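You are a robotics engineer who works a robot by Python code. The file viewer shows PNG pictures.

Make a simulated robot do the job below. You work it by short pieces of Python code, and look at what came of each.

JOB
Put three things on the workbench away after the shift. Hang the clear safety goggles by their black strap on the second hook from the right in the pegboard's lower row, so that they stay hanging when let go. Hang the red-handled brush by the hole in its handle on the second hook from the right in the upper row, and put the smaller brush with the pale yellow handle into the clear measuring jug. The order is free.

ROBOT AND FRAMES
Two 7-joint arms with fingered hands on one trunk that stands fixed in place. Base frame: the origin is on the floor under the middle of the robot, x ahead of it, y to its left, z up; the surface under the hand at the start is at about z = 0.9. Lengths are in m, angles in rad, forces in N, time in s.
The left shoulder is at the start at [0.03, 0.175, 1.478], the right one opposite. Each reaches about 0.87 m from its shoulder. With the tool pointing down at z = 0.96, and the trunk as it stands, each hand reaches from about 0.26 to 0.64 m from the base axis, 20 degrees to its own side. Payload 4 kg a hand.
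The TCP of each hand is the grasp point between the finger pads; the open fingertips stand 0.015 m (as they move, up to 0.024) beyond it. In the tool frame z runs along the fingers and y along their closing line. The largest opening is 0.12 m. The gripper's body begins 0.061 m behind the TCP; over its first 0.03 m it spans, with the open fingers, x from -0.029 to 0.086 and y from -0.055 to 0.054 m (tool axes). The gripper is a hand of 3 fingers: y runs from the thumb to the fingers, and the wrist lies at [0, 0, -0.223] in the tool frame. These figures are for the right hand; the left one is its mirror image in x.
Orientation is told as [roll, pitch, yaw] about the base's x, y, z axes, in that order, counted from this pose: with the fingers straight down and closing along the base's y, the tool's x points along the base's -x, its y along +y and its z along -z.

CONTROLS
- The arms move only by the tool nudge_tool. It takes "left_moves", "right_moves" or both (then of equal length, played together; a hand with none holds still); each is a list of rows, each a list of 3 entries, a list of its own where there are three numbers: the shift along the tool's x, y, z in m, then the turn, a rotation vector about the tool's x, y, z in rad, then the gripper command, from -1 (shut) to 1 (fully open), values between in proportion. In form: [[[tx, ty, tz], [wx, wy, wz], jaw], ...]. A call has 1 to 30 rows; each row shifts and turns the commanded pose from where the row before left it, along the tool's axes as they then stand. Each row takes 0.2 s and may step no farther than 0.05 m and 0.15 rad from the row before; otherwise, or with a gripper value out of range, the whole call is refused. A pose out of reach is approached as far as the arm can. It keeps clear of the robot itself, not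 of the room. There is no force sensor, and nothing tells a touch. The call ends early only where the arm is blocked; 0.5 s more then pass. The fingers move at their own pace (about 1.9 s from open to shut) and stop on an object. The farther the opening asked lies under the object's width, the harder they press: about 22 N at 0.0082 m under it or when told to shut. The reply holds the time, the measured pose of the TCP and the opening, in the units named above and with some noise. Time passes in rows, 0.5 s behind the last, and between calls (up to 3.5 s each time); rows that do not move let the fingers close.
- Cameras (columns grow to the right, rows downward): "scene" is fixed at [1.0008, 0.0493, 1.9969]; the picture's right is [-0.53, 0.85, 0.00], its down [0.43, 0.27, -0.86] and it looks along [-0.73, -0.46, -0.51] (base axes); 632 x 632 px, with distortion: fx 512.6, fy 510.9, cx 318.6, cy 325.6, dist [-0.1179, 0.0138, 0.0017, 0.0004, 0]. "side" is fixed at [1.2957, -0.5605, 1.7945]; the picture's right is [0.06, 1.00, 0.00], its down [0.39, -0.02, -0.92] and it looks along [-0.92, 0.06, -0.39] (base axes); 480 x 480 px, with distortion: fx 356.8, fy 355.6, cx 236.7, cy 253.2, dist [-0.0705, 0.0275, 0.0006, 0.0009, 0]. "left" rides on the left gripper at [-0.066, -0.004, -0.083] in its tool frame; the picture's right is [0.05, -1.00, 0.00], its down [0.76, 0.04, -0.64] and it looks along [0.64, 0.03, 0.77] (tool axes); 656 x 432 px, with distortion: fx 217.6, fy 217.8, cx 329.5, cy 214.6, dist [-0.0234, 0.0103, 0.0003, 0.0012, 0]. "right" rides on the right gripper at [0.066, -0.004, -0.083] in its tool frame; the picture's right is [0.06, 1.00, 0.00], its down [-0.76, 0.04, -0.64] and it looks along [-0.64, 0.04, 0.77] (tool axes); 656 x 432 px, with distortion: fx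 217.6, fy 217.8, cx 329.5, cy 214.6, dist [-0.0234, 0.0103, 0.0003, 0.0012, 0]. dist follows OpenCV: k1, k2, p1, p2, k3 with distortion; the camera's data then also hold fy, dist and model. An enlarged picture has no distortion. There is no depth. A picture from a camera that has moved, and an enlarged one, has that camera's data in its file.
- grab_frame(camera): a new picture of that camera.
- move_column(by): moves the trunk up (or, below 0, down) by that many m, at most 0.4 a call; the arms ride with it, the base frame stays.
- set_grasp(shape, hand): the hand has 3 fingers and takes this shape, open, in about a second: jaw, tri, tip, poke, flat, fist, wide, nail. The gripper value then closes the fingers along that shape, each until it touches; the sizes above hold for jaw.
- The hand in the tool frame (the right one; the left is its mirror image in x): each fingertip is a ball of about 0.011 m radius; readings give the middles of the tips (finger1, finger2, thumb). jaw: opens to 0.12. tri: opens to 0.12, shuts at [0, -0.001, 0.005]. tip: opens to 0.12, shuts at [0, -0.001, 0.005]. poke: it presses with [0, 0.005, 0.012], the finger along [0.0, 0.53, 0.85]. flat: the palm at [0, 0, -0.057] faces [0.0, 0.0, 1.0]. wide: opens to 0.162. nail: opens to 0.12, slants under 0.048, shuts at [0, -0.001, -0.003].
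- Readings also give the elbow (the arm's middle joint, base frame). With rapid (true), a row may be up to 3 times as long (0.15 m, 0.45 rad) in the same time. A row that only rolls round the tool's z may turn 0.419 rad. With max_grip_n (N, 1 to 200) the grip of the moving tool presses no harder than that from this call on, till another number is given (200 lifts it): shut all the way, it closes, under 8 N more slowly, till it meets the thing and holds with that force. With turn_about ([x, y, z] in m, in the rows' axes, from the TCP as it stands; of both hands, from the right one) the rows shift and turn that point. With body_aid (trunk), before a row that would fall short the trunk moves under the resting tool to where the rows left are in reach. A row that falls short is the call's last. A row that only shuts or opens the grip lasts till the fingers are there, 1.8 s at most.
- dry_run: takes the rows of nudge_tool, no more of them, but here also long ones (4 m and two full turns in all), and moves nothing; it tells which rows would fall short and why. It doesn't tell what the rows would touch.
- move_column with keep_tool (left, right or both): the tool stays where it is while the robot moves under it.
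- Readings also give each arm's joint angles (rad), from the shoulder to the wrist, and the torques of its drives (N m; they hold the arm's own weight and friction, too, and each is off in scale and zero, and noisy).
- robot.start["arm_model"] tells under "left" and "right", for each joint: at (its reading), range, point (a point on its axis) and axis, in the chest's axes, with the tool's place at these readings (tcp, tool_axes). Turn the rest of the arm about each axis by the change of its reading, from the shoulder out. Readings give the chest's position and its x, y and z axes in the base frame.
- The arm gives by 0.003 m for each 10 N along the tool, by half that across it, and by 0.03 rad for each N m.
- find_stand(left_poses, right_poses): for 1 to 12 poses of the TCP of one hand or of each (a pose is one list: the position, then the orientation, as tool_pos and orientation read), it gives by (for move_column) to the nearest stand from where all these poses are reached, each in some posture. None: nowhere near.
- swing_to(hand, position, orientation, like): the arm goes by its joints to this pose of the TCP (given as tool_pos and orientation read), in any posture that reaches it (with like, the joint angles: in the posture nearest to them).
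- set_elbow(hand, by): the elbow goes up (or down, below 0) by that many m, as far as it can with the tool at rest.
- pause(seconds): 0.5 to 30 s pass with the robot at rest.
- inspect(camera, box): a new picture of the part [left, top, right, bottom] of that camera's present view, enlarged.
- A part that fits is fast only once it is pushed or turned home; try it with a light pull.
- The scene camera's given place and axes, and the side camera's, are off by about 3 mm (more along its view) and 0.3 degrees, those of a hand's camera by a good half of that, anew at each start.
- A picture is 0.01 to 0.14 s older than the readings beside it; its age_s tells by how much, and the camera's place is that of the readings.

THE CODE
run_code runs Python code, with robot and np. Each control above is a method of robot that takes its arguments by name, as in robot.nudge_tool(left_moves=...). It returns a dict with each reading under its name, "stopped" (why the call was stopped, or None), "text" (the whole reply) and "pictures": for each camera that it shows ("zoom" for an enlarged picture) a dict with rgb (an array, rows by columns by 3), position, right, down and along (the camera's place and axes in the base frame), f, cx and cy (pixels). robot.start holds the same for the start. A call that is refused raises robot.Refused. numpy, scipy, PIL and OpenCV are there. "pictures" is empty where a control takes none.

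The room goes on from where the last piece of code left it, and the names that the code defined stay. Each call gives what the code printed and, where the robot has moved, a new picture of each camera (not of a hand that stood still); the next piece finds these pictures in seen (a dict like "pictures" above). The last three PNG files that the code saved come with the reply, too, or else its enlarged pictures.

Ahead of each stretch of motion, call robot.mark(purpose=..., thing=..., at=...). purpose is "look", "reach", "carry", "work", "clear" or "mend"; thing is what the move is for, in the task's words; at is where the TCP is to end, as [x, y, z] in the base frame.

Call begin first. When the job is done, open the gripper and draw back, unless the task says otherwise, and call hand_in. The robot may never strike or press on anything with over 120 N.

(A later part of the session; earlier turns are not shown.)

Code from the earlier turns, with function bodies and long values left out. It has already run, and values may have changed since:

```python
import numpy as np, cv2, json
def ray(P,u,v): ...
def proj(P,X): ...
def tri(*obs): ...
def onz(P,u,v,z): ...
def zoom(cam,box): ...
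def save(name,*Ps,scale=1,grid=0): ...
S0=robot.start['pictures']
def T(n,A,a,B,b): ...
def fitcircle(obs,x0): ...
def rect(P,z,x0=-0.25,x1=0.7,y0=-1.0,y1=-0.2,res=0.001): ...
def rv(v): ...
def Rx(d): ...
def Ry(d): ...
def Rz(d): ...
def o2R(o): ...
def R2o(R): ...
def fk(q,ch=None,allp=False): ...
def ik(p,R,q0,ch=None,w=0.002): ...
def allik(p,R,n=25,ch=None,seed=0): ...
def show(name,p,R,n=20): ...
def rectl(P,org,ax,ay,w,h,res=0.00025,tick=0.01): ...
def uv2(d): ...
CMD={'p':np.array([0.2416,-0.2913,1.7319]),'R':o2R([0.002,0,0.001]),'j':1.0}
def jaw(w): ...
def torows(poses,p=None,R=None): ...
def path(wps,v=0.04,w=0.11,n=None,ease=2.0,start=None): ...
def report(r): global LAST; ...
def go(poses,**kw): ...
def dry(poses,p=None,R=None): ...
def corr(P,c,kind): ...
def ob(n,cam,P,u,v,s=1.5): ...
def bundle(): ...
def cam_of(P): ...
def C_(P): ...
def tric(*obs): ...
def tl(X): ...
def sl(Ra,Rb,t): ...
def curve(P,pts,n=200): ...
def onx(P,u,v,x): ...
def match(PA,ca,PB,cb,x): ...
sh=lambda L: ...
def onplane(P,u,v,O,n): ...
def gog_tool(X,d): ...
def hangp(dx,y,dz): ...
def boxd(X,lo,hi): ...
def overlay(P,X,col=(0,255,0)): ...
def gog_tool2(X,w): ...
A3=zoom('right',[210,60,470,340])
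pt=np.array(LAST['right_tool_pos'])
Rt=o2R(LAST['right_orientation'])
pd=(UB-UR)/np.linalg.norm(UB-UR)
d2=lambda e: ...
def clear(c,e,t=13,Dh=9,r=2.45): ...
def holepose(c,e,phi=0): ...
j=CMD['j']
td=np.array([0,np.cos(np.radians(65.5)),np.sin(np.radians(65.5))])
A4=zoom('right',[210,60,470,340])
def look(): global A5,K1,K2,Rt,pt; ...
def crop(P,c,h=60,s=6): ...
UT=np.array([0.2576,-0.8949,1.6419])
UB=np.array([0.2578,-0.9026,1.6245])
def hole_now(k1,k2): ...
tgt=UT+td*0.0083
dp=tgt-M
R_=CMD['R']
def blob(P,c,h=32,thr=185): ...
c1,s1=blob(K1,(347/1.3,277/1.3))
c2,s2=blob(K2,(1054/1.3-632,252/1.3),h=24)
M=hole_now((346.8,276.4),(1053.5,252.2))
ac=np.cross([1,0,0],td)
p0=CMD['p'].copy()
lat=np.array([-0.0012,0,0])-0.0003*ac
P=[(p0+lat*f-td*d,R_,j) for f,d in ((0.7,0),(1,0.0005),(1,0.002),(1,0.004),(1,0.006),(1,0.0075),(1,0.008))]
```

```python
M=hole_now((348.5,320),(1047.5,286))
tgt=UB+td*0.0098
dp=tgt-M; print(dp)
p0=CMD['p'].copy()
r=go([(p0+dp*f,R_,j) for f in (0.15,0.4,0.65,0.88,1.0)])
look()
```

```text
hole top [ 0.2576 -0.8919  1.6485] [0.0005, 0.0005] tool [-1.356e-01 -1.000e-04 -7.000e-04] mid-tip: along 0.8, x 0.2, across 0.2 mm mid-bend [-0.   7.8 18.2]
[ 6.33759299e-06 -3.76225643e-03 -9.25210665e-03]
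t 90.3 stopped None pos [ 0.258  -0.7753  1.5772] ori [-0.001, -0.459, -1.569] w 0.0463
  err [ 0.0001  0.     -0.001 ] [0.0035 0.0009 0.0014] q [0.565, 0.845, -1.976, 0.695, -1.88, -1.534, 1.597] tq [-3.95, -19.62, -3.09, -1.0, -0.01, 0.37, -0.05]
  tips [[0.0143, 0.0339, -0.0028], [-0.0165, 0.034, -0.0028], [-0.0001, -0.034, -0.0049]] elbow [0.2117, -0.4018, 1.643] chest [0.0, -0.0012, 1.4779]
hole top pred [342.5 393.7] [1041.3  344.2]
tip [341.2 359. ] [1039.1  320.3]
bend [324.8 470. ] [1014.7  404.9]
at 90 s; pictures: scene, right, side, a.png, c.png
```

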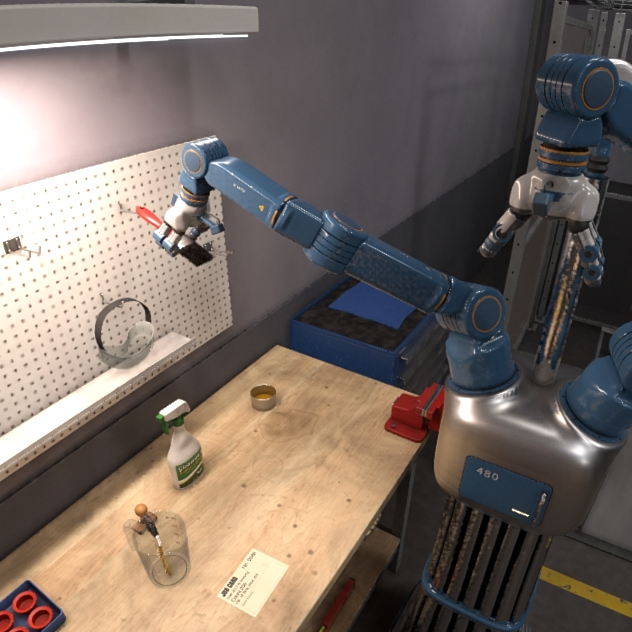

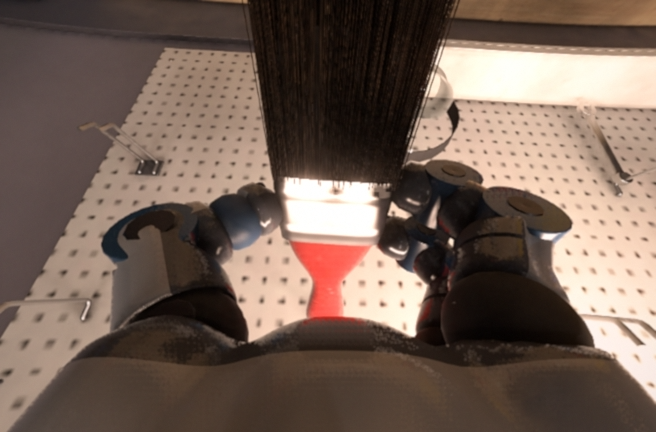

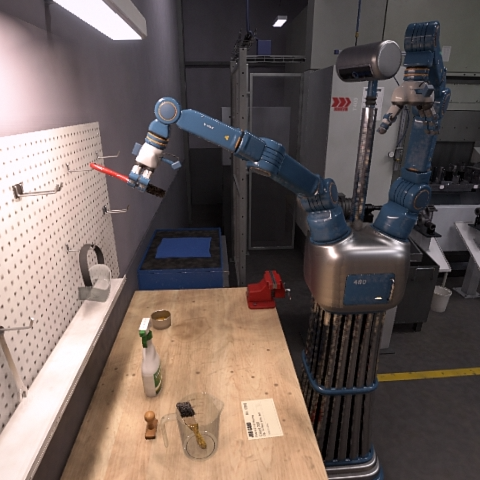

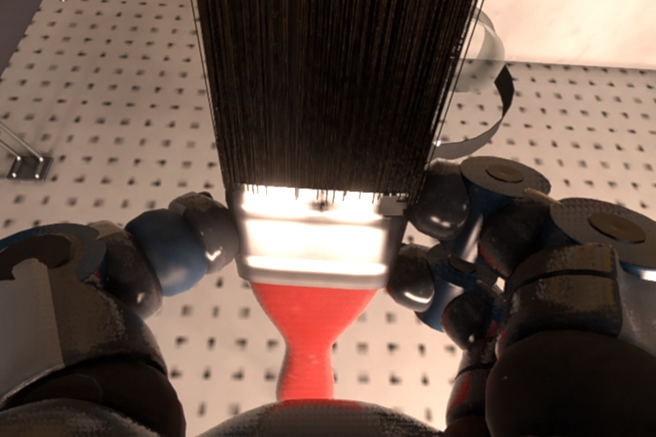

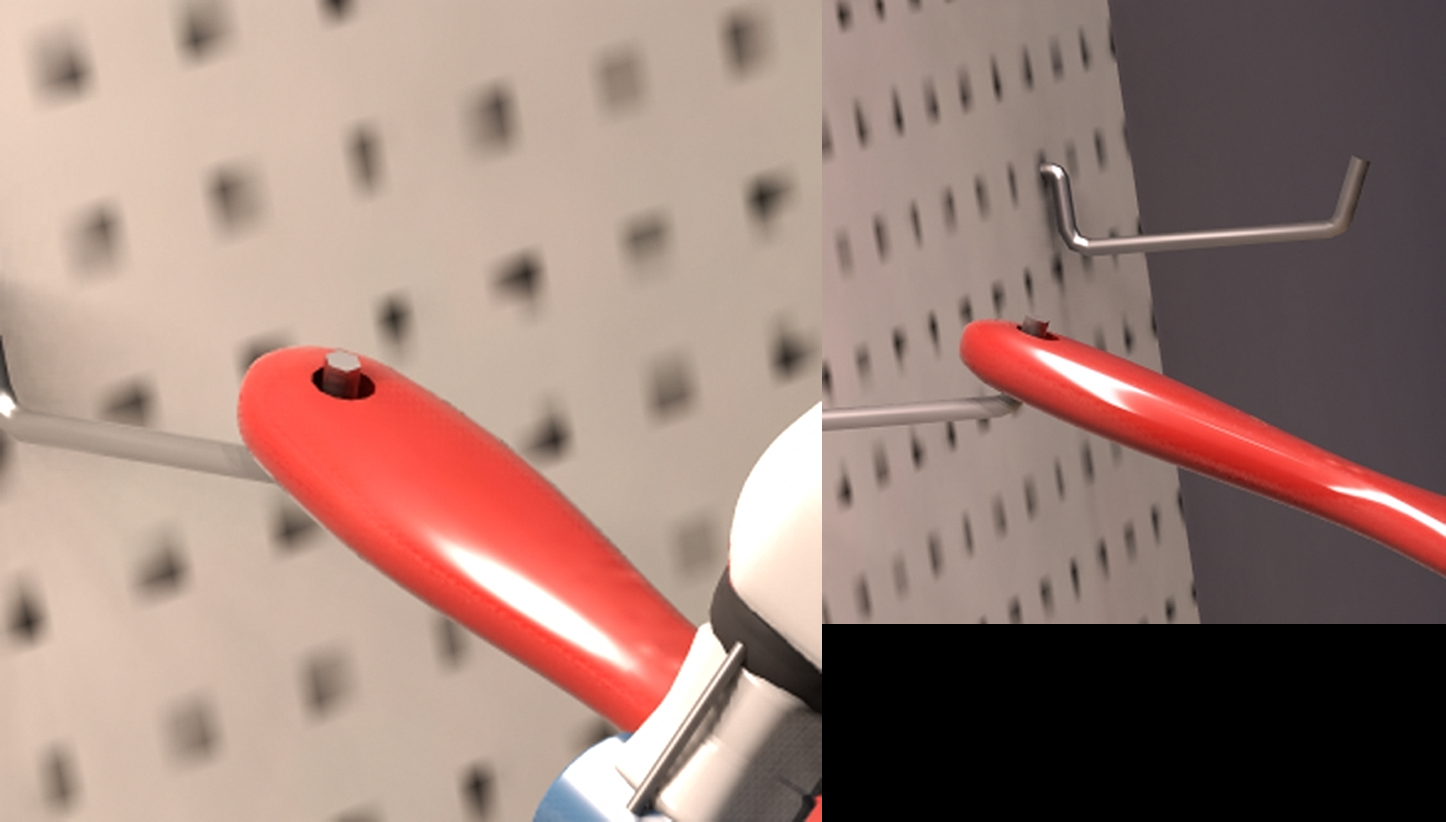

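```python
M=hole_now((343.5,384),(1037,333))
def redw(P):
    im=P['rgb'].astype(float); red=(im[...,0]-im[...,1])/(im[...,0]+im[...,1]+20)
    out={}
    for v in range(290,400,10):
        row=red[v,230:400]; idx=np.where(row>0.3)[0]
        out[v]=(idx.min()+230,idx.max()+230) if len(idx) else None
    col=red[270:300,300:330].mean(1); return out,270+np.argmax(col>0.2)
for P in (A3,A4,A5): print(redw(P))
save('a.png',crop(A4,(315,330),h=80,s=4),crop(A5,(315,330),h=80,s=4))
Q1=zoom('scene',[140,195,220,275]); Q2=zoom('side',[115,145,180,210]); save('b.png',Q1,Q2)
tips=pt+np.array(LAST['right_fingertips'])@Rt.T
save('c.png',overlay(Q1,tips),overlay(Q2,tips))
```

```text
hole top [ 0.2576 -0.8955  1.6388] [0.0006, 0.0006] tool [-0.135  -0.0006 -0.002 ] mid-tip: along -9.6, x 0.2, across -0.5 mm mid-bend [-0.   4.2  8.5]
({290: (np.int64(253), np.int64(364)), 300: (np.int64(259), np.int64(369)), 310: (np.int64(265), np.int64(363)), 320: (np.int64(272), np.int64(354)), 330: (np.int64(279), np.int64(345)), 340: (np.int64(285), np.int64(335)), 350: (np.int64(287), np.int64(329)), 360: (np.int64(285), np.int64(329)), 370: (np.int64(282), np.int64(329)), 380: (np.int64(280), np.int64(331)), 390: (np.int64(278), np.int64(332))}, np.int64(286))
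({290: (np.int64(253), np.int64(374)), 300: (np.int64(258), np.int64(370)), 310: (np.int64(264), np.int64(363)), 320: (np.int64(271), np.int64(354)), 330: (np.int64(279), np.int64(344)), 340: (np.int64(284), np.int64(335)), 350: (np.int64(286), np.int64(330)), 360: (np.int64(285), np.int64(328)), 370: (np.int64(282), np.int64(330)), 380: (np.int64(279), np.int64(331)), 390: (np.int64(273), np.int64(331))}, np.int64(286))
({290: (np.int64(255), np.int64(390)), 300: (np.int64(260), np.int64(366)), 310: (np.int64(266), np.int64(358)), 320: (np.int64(273), np.int64(350)), 330: (np.int64(281), np.int64(341)), 340: (np.int64(287), np.int64(332)), 350: (np.int64(289), np.int64(326)), 360: (np.int64(288), np.int64(327)), 370: (np.int64(286), np.int64(328)), 380: (np.int64(282), np.int64(330)), 390: (np.int64(280), np.int64(329))}, np.int64(286))
at 90 s; pictures: a.png, b.png, c.png
```

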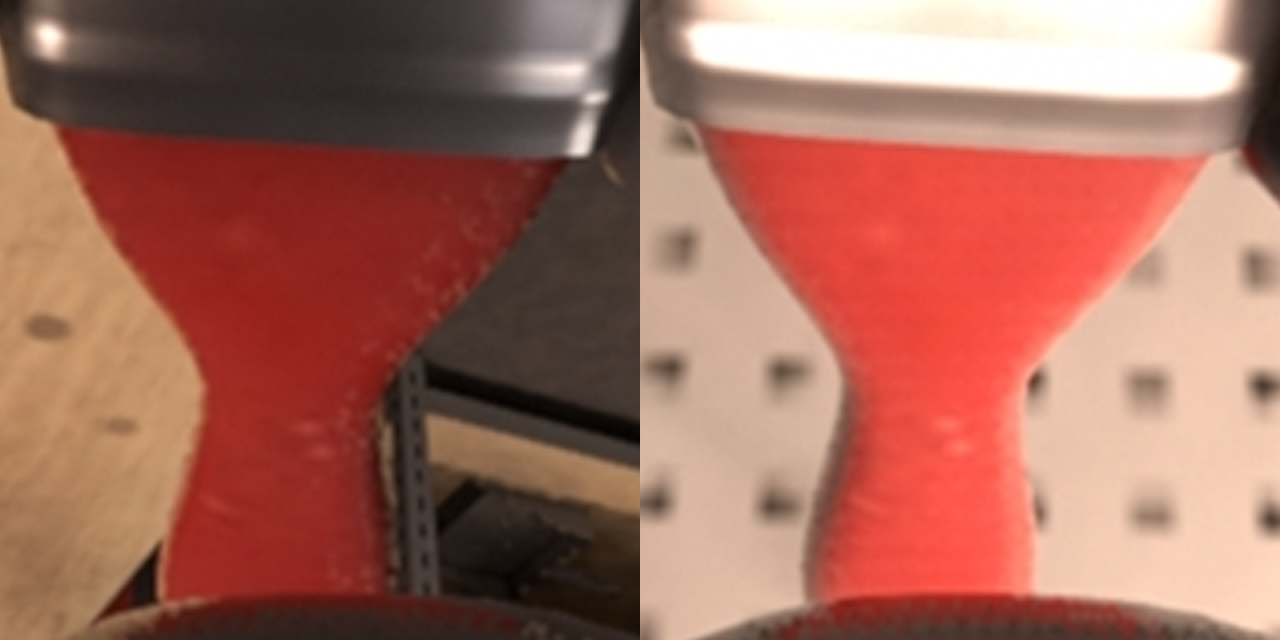

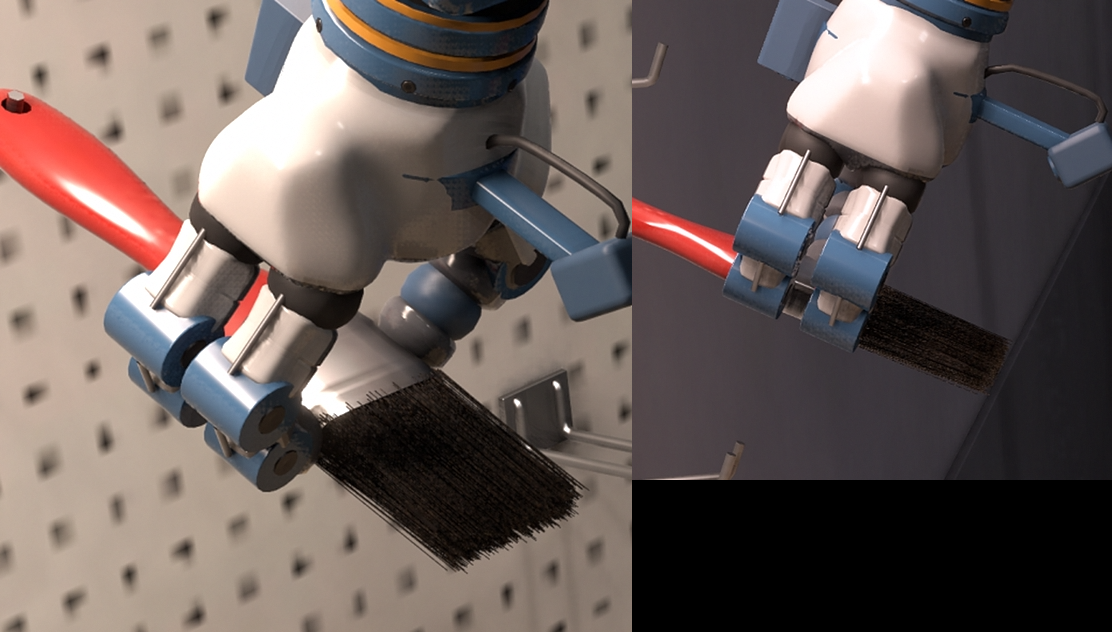

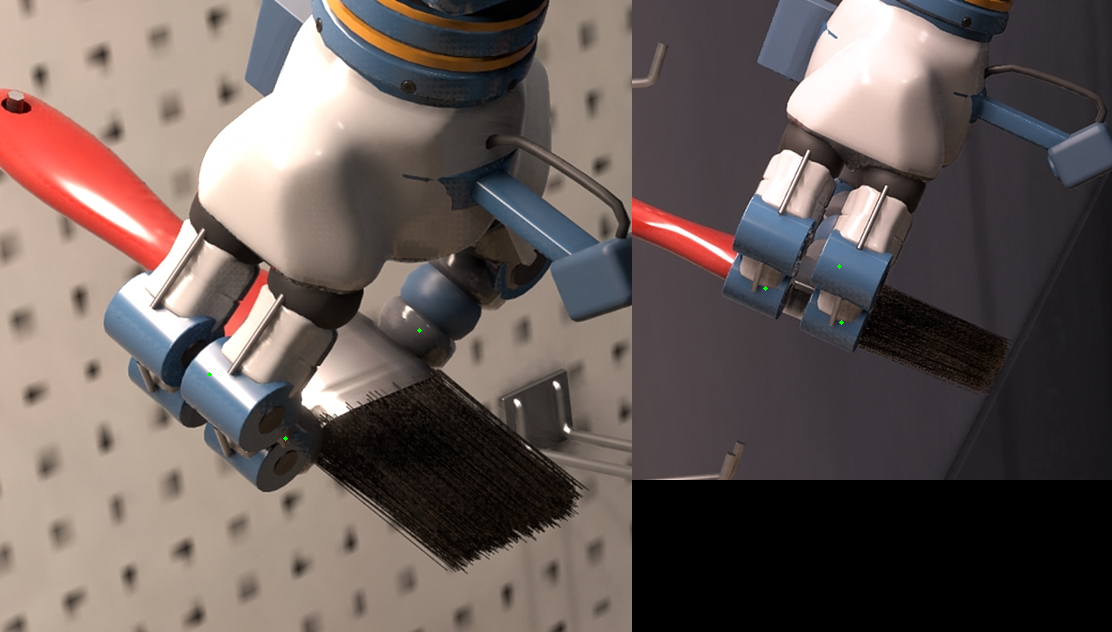

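```python
HM=np.array([-0.1344,-0.0005,0.0035]); HT=HM-[0,0,0.0065]
TAB=np.array([[64.0,3.9,8.8],[61.5,3.2,7.3],[54,2.1,5.6],[46.5,1.0,4.2],[40.5,-0.3,3.0],[34.5,-1.5,2.2],[28.5,-2.7,1.4],[22.5,-4.2,0.6],[15,-6,0],[7.5,-8,-0.4],[4,-10,-0.5]])[::-1]
def midat(e): return UB+1e-3*np.array([0,np.interp(e,TAB[:,0],TAB[:,1]),np.interp(e,TAB[:,0],TAB[:,2])])
EL=64.0   # elevation of the hole's axis now
def bend(e1,M,step=3.0):
    global EL
    piv=CMD['p']+CMD['R']@HM; off=piv-M; err0=M-midat(EL)
    n=int(np.ceil(abs(EL-e1)/step))+2; k=np.arange(n)+0.5; sp=np.minimum(1,np.minimum(k,n-k)/2); u=np.cumsum(sp)/sp.sum()
    P=[]
    for i,f in enumerate(u):
        e=EL+(e1-EL)*f; R=Rx(e-EL)@CMD['R']
        c=midat(e)+off+err0*max(0,1-(i+1)/3)
        P.append((c-R@HM,R,j))
    print('start error mm',(err0*1e3).round(1)); EL=e1
    return P
P=bend(42,M); print(P[-1][1][:,2])
r=go(P)
def look():
    global K1,K2,A5,pt,Rt
    K1=zoom('scene',[118,190,166,238]); K2=zoom('side',[75,145,120,190]); A5=zoom('right',[210,60,470,340])
    pt=np.array(LAST['right_tool_pos']); Rt=o2R(LAST['right_orientation'])
    save('a.png',A5,scale=1.0); save('c.png',K1,K2,scale=1.3)
    for n,X in (('hole top planned',midat(EL)-0.0065*Rt[:,2]),('tip',UT),('bend',UB)):
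        print(n,(proj(C_(K1),X)[0]*1.3).round(1),((proj(C_(K2),X)[0]+[632,0])*1.3).round(1))
look()
```

```text
start error mm [-0.   0.3 -0.3]
[ 2.77555756e-17 -7.48955721e-01 -6.62620048e-01]
t 92.5 stopped None pos [ 0.2579 -0.8093  1.5322] ori [0.004, -0.845, -1.574] w 0.0463
  err [-0.      0.0004  0.0007] [ 0.0015 -0.0027 -0.0002] q [0.319, 1.08, -2.063, 1.276, -1.672, -0.976, 1.302] tq [-4.74, -17.97, -5.25, -1.34, 0.23, 0.93, -0.02]
  tips [[0.0143, 0.0339, -0.0028], [-0.0165, 0.034, -0.0028], [-0.0001, -0.034, -0.0049]] elbow [0.2915, -0.346, 1.6013] chest [0.001, -0.0008, 1.4803]
hole top planned [404.6 358.7] [1099.9  300.6]
tip [407.  294.2] [1106.4  253. ]
bend [390.6 405. ] [1082.   337.5]
at 92 s; pictures: scene, right, side, a.png, c.png
```

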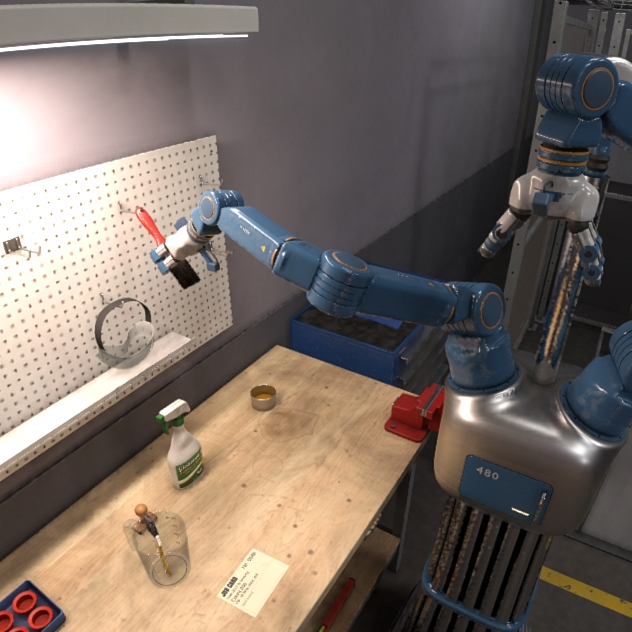

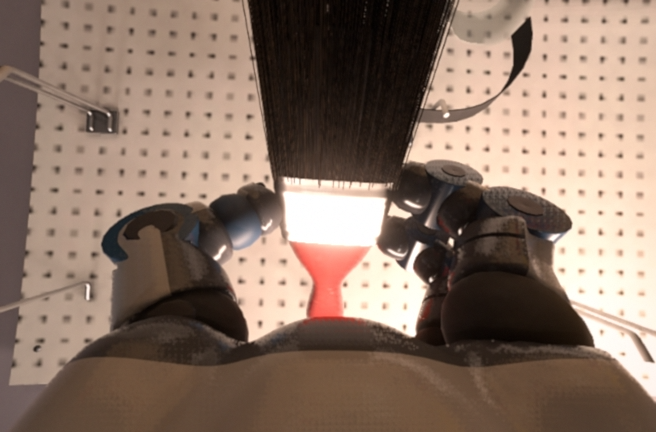

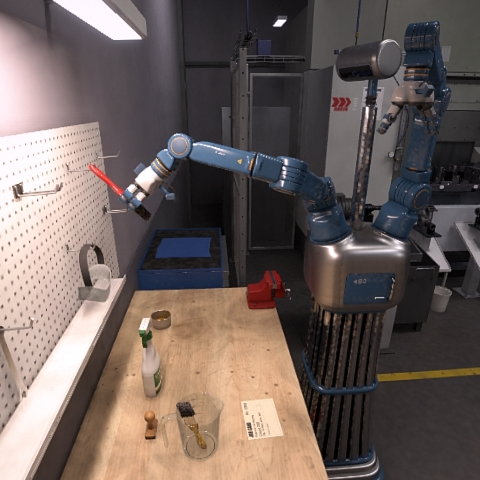

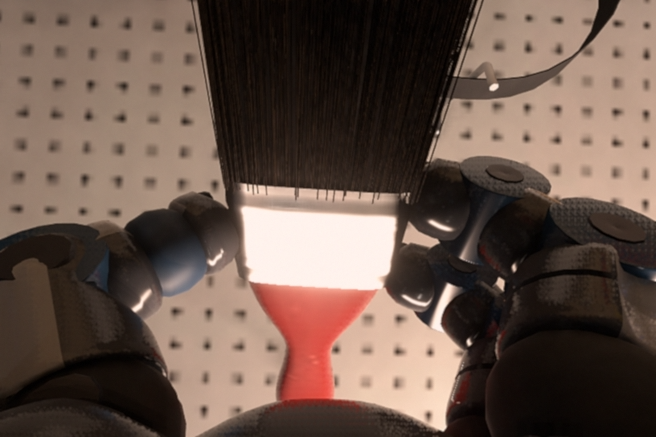

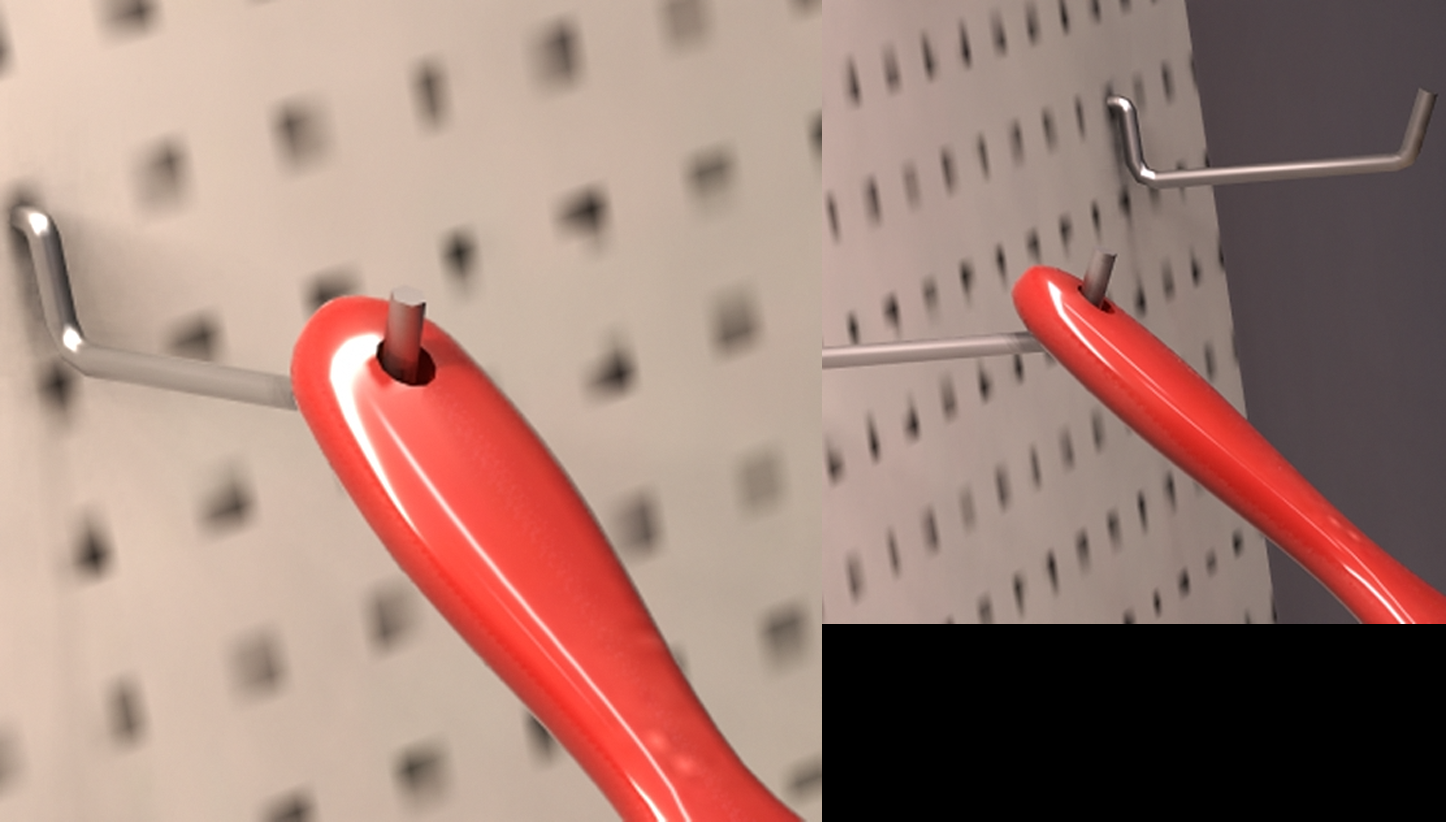

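```python
M=hole_now((406,362),(1096.5,299.5))
P=bend(19,M)
r=go(P)
look()
```

```text
hole top [ 0.2572 -0.8984  1.6318] [0.0005, 0.0005] tool [-0.1336 -0.0004  0.0005] mid-tip: along -16.6, x -0.2, across 1.6 mm mid-bend [-0.4 -0.7  3. ]
start error mm [-0.4 -0.7 -0.3]
t 94.9 stopped None pos [ 0.2582 -0.8591  1.5013] ori [-0.005, -1.248, -1.568] w 0.0464
  err [-0.0001  0.0007  0.0004] [-0.0001  0.0016 -0.0019] q [0.349, 1.253, -1.953, 1.417, -1.133, -0.49, 0.922] tq [-4.54, -19.94, -5.92, -0.73, 0.29, 0.82, -0.05]
  tips [[0.0143, 0.0339, -0.0028], [-0.0165, 0.034, -0.0028], [-0.0001, -0.034, -0.0049]] elbow [0.3106, -0.3479, 1.5417] chest [0.0008, -0.0008, 1.4803]
hole top planned [392.9 390.1] [1085.6  326. ]
tip [407.  294.2] [1106.4  253. ]
bend [390.6 405. ] [1082.   337.5]
at 95 s; pictures: scene, right, side, a.png, c.png
```

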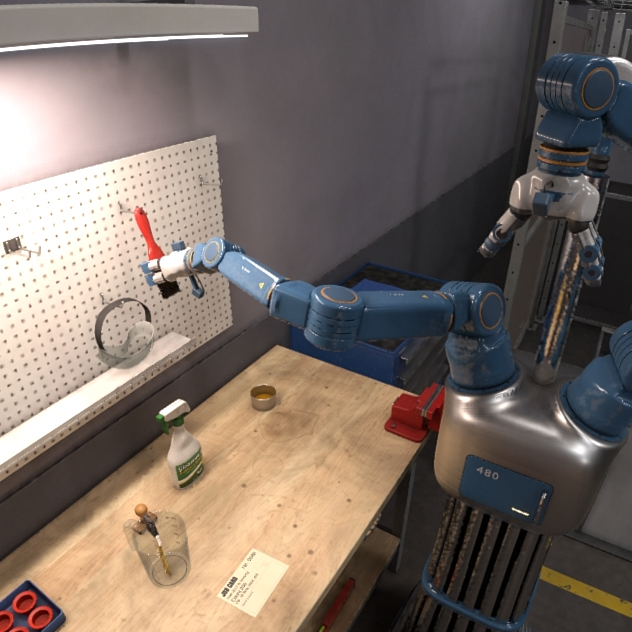

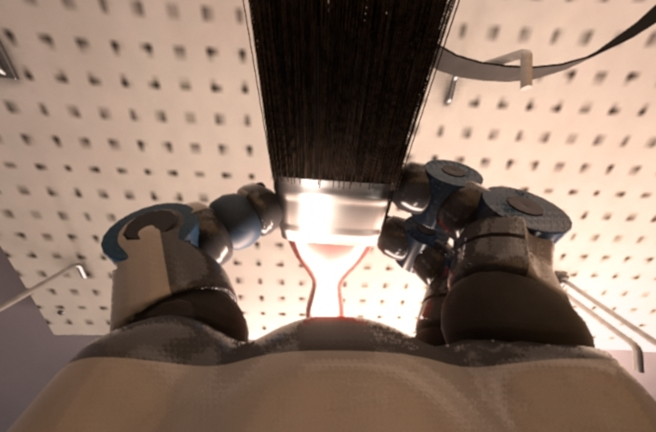

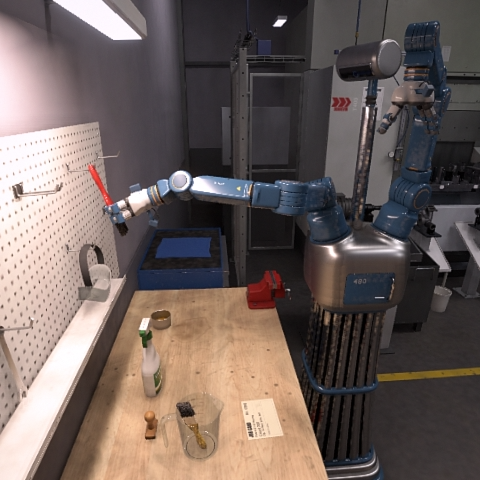

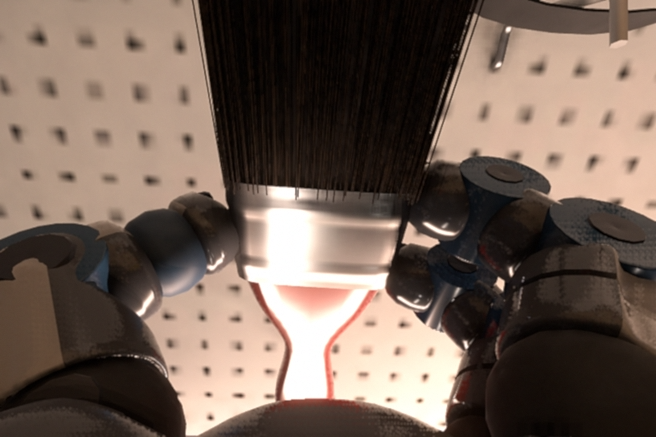

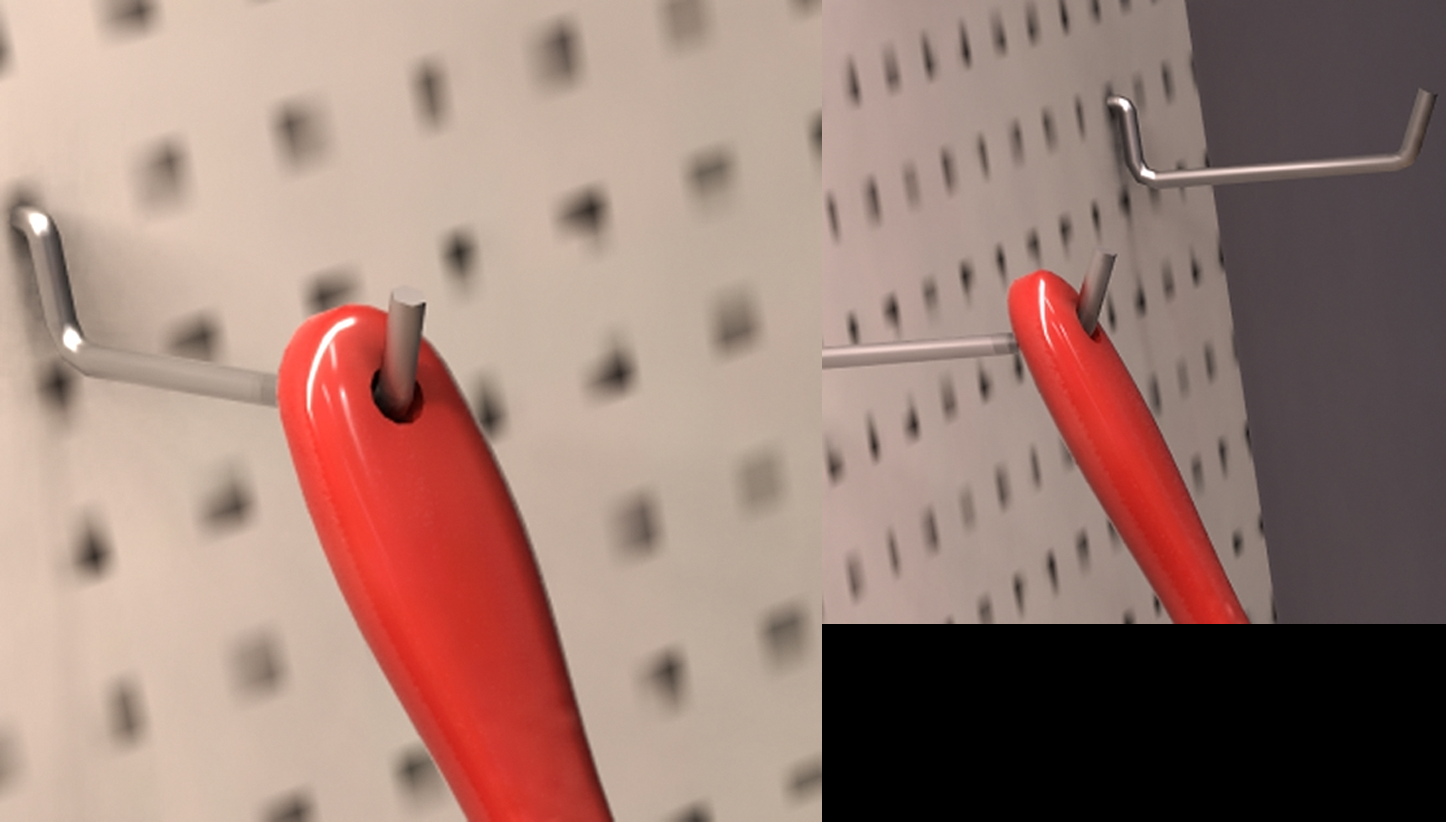

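```python
M=hole_now((396.5,393.5),(1087,322))
piv=CMD['p']+CMD['R']@HM; off=piv-M; err0=M-midat(EL); print(err0)
seq=[(17.5,None),(14.5,None),(11,None),(8,None),(5.5,-0.0095),(4,-0.0125),(3,-0.016),(2.5,-0.020),(2.5,-0.0235),(2.5,-0.026),(2.5,-0.027)]
P=[]
for i,(e,s) in enumerate(seq):
    c=midat(e) if s is None else UB+pd*s
    if i>=9: c=c+[0,0,-0.0005*(i-8)]
    R=Rx(e-EL)@CMD['R']; P.append((c+off+err0*max(0,1-(i+1)/3)-R@HM,R,j))
r=dry(P)
if 'every row' in r['text']:
    robot.mark(purpose='carry',thing='red-handled brush',at=P[-1][0].round(4).tolist())
    r=go(P); EL=4
    look()
    F1=zoom('scene',[90,190,220,320]); F2=zoom('side',[55,155,165,265]); save('b.png',F1,F2)
```

```text
hole top [ 0.258  -0.9008  1.6272] [0.0006, 0.0006] tool [-0.1326 -0.0003 -0.0004] mid-tip: along -20.3, x 0.6, across 4.0 mm mid-bend [ 0.4 -4.4  0.6]
[0.00037974 0.00067534 0.00031779]
11 every row is in reach
right fingertips at the last pose, as now bent (base frame): [[0.292, -0.916, 1.476], [0.292, -0.917, 1.507], [0.224, -0.915, 1.491]]
t 97.5 stopped None pos [ 0.258  -0.9202  1.4913] ori [0.061, -1.534, -1.63] w 0.0464
  err [ 0.0001 -0.0001  0.0013] [ 0.0018 -0.0022  0.0018] q [0.599, 1.464, -2.063, 1.194, -0.583, -0.279, 0.761] tq [-3.87, -23.49, -5.27, 1.29, 0.16, 0.9, -0.02]
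  tips [[0.0143, 0.0339, -0.0028], [-0.0165, 0.034, -0.0028], [-0.0001, -0.034, -0.0049]] elbow [0.285, -0.3915, 1.4569] chest [0.0009, -0.0008, 1.4803]
hole top planned [374.2 402.5] [1065.3  339. ]
tip [407.  294.2] [1106.4  253. ]
bend [390.6 405. ] [1082.   337.5]
at 97 s; pictures: scene, right, side, a.png, c.png, b.png
```

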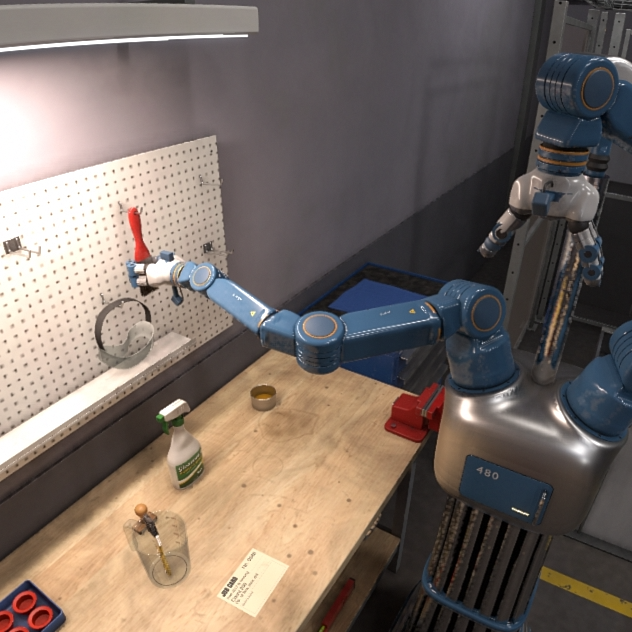

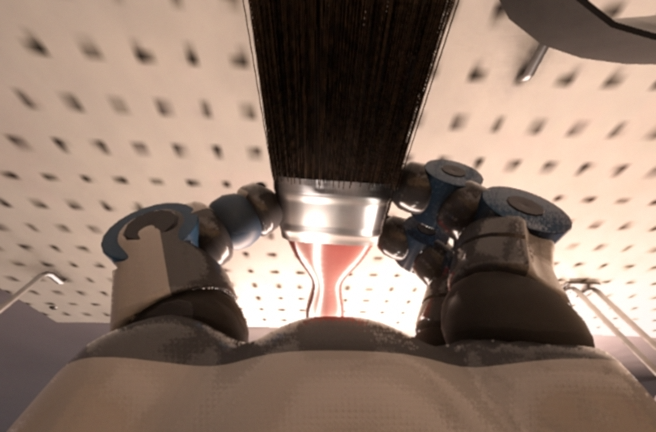

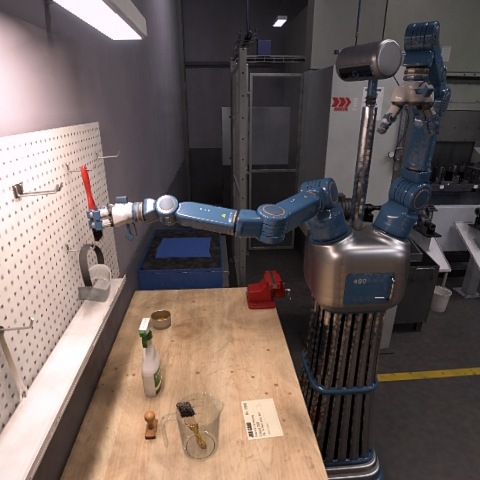

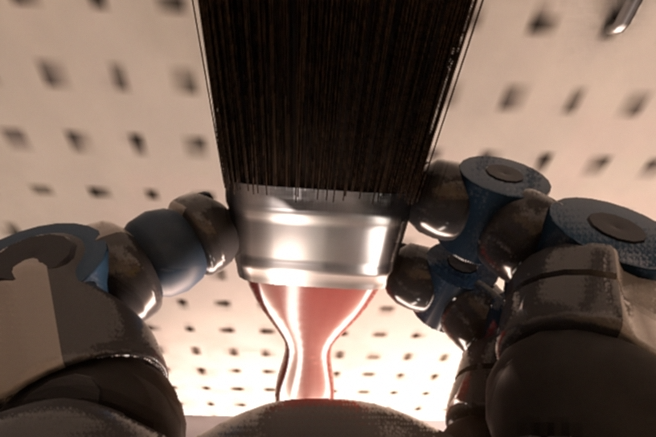

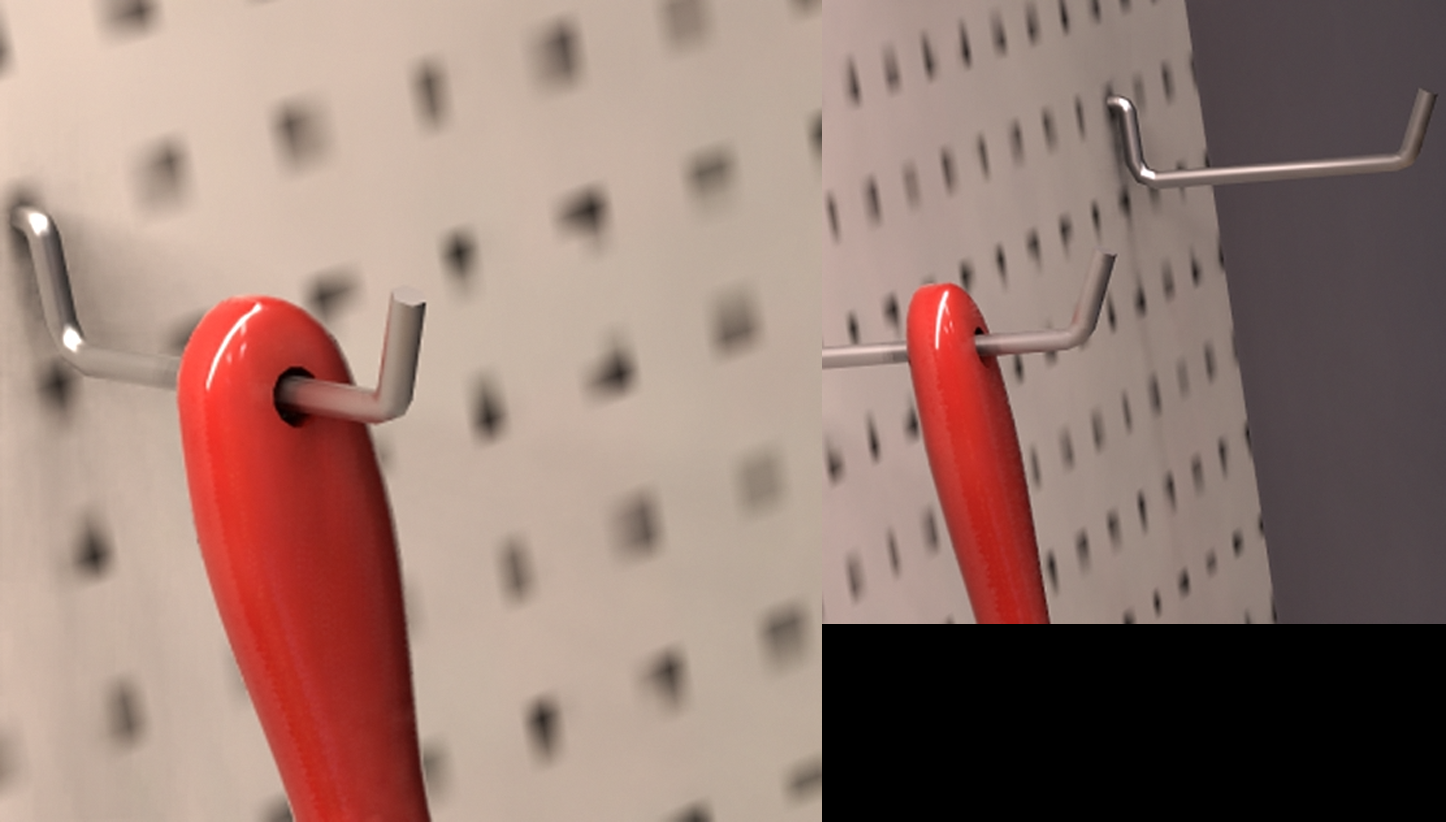

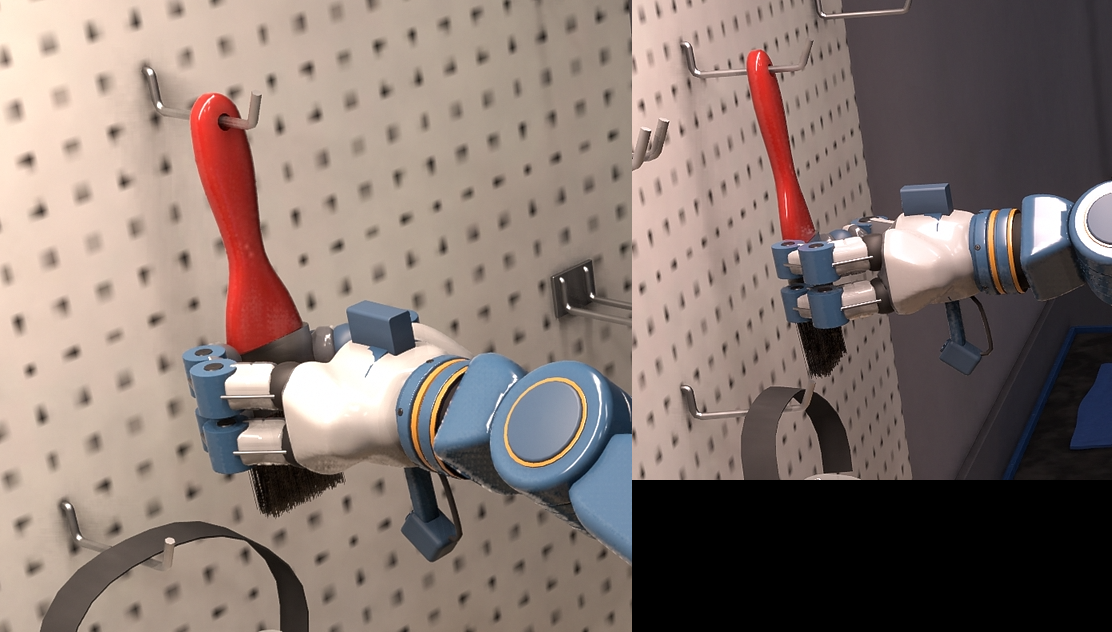

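```python
p0=CMD['p'].copy(); R_=CMD['R']
pb=p0+[-0.01,0.15,0.0]
robot.mark(purpose='clear',thing='red-handled brush',at=pb.round(4).tolist())
r=go([(p0,R_,jaw(0.068))])
P=path([(p0+[0,0.04,0],R_,0),(pb,R_,0)],v=0.025,ease=2.5)
P=[(p,R,jaw(0.068) if i<2 else 1.0) for i,(p,R,_) in enumerate(P)]
r=go(P)
F1=zoom('scene',[60,190,250,380]); F2=zoom('side',[45,150,205,310]); save('b.png',F1,F2)
J1=zoom('scene',[110,385,290,595]); J2=zoom('side',[125,300,295,470]); save('c.png',J1,J2)
```

```text
t 98.8 stopped None pos [ 0.2579 -0.9201  1.4917] ori [0.067, -1.534, -1.632] w 0.0681
  err [-0.      0.      0.0017] [ 0.0018 -0.0025  0.0058] q [0.599, 1.463, -2.063, 1.194, -0.583, -0.279, 0.761] tq [-4.17, -22.16, -5.16, 1.4, 0.19, 0.73, -0.03]
  tips [[0.0153, 0.0455, 0.0035], [-0.0159, 0.0449, 0.0032], [0.0002, -0.0465, 0.0021]] elbow [0.285, -0.3915, 1.4569] chest [0.0009, -0.0007, 1.4803]
t 101.1 stopped None pos [ 0.2478 -0.7691  1.4897] ori [0.058, -1.534, -1.626] w 0.1198
  err [-0.0001  0.001  -0.0003] [ 0.0018 -0.0021  0.0028] q [0.248, 1.731, -2.175, 1.901, -0.464, -0.571, 0.679] tq [-4.79, -17.38, -5.6, 1.25, 0.35, 0.73, -0.02]
  tips [[0.0154, 0.0702, 0.0052], [-0.0156, 0.0689, 0.0047], [-0.0001, -0.0711, 0.0027]] elbow [0.3423, -0.2672, 1.4106] chest [0.0006, -0.0007, 1.479]
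at 101 s; pictures: scene, right, side, b.png, c.png
```

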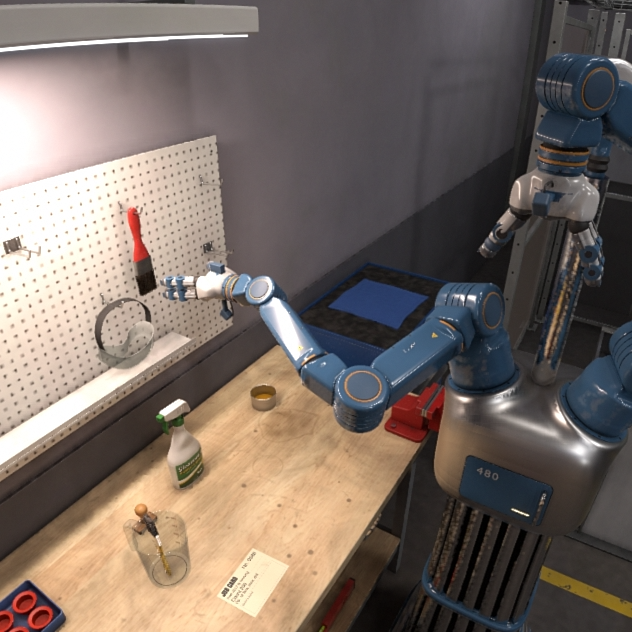

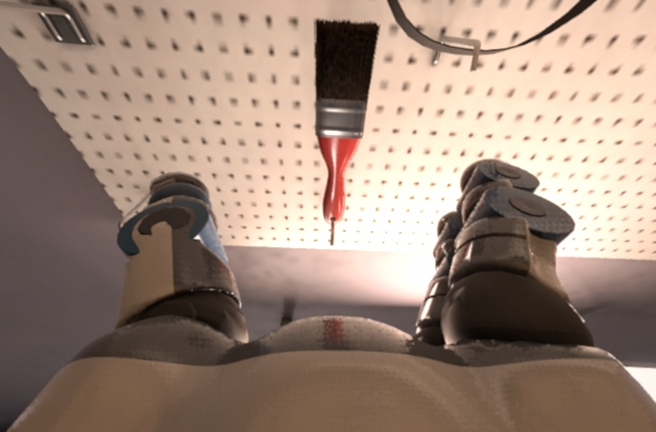

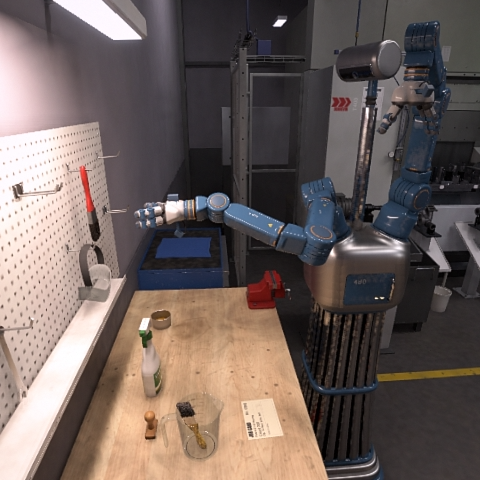

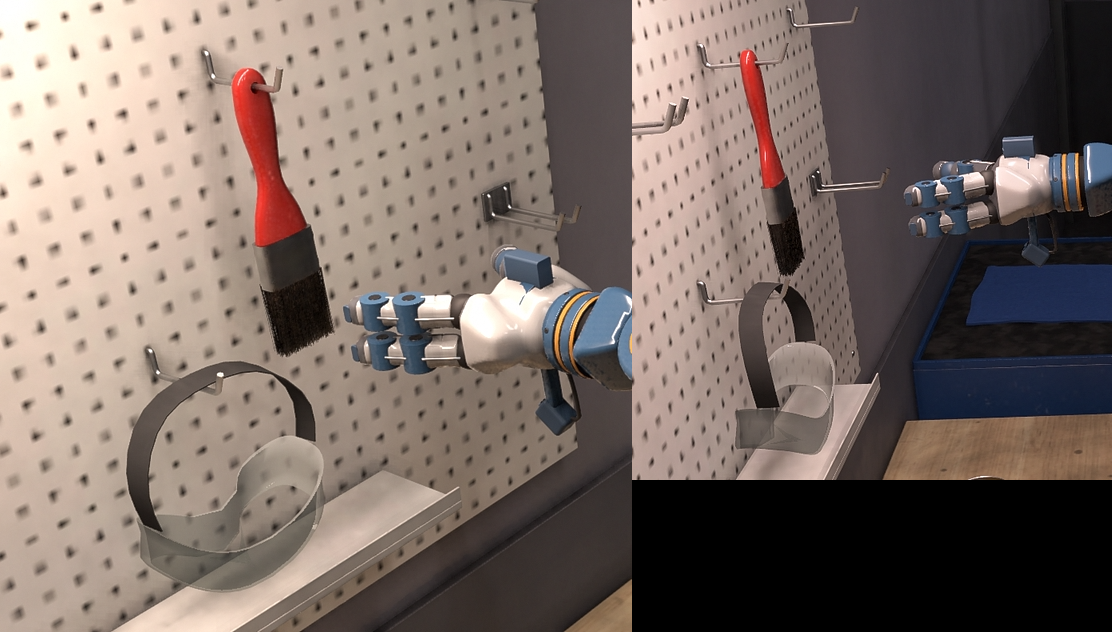

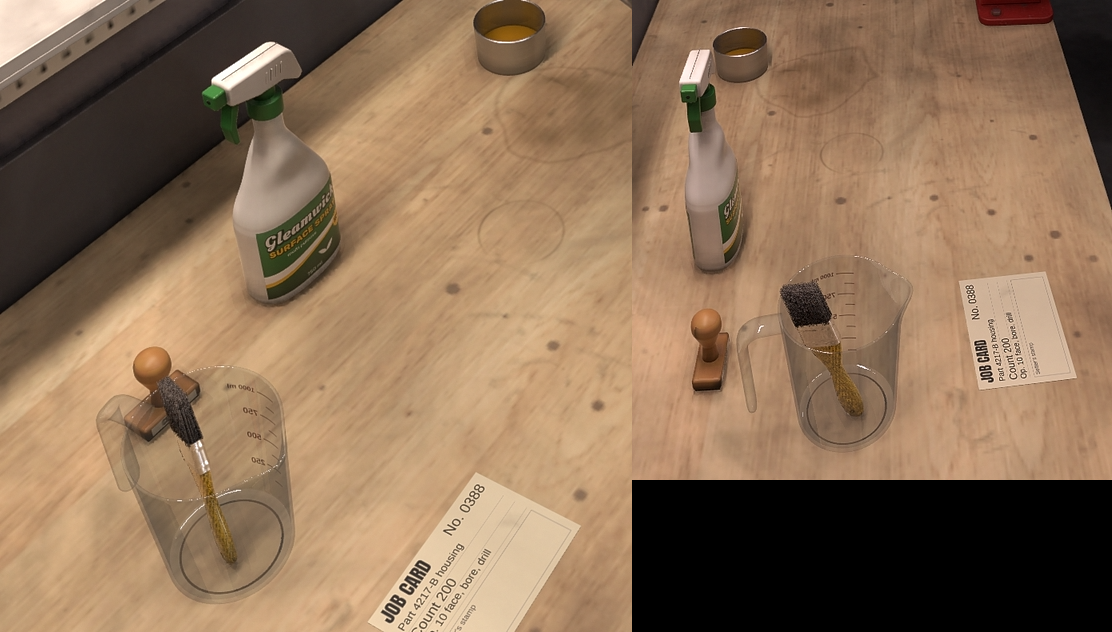

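```python
G1=zoom('scene',[60,190,250,380]); G2=zoom('side',[60,235,135,310])
d=np.abs(cv2.GaussianBlur(G1['rgb'].astype(np.float32),(0,0),2)-cv2.GaussianBlur(F1['rgb'].astype(np.float32),(0,0),2)).max(2); print('max change',d.max())
G3=zoom('scene',[85,285,170,370])
now=robot.grab_frame(camera='scene')['pictures']['scene']
df=np.abs(cv2.GaussianBlur(now['rgb'].astype(np.float32),(0,0),1)-cv2.GaussianBlur(S0['scene']['rgb'].astype(np.float32),(0,0),1)).max(2)
save('a.png',np.repeat(np.clip(df*3,0,255).astype(np.uint8)[...,None],3,2),now); save('b.png',G3,G2)
```

```text
max change 1.2594757
at 101 s; pictures: a.png, b.png
```

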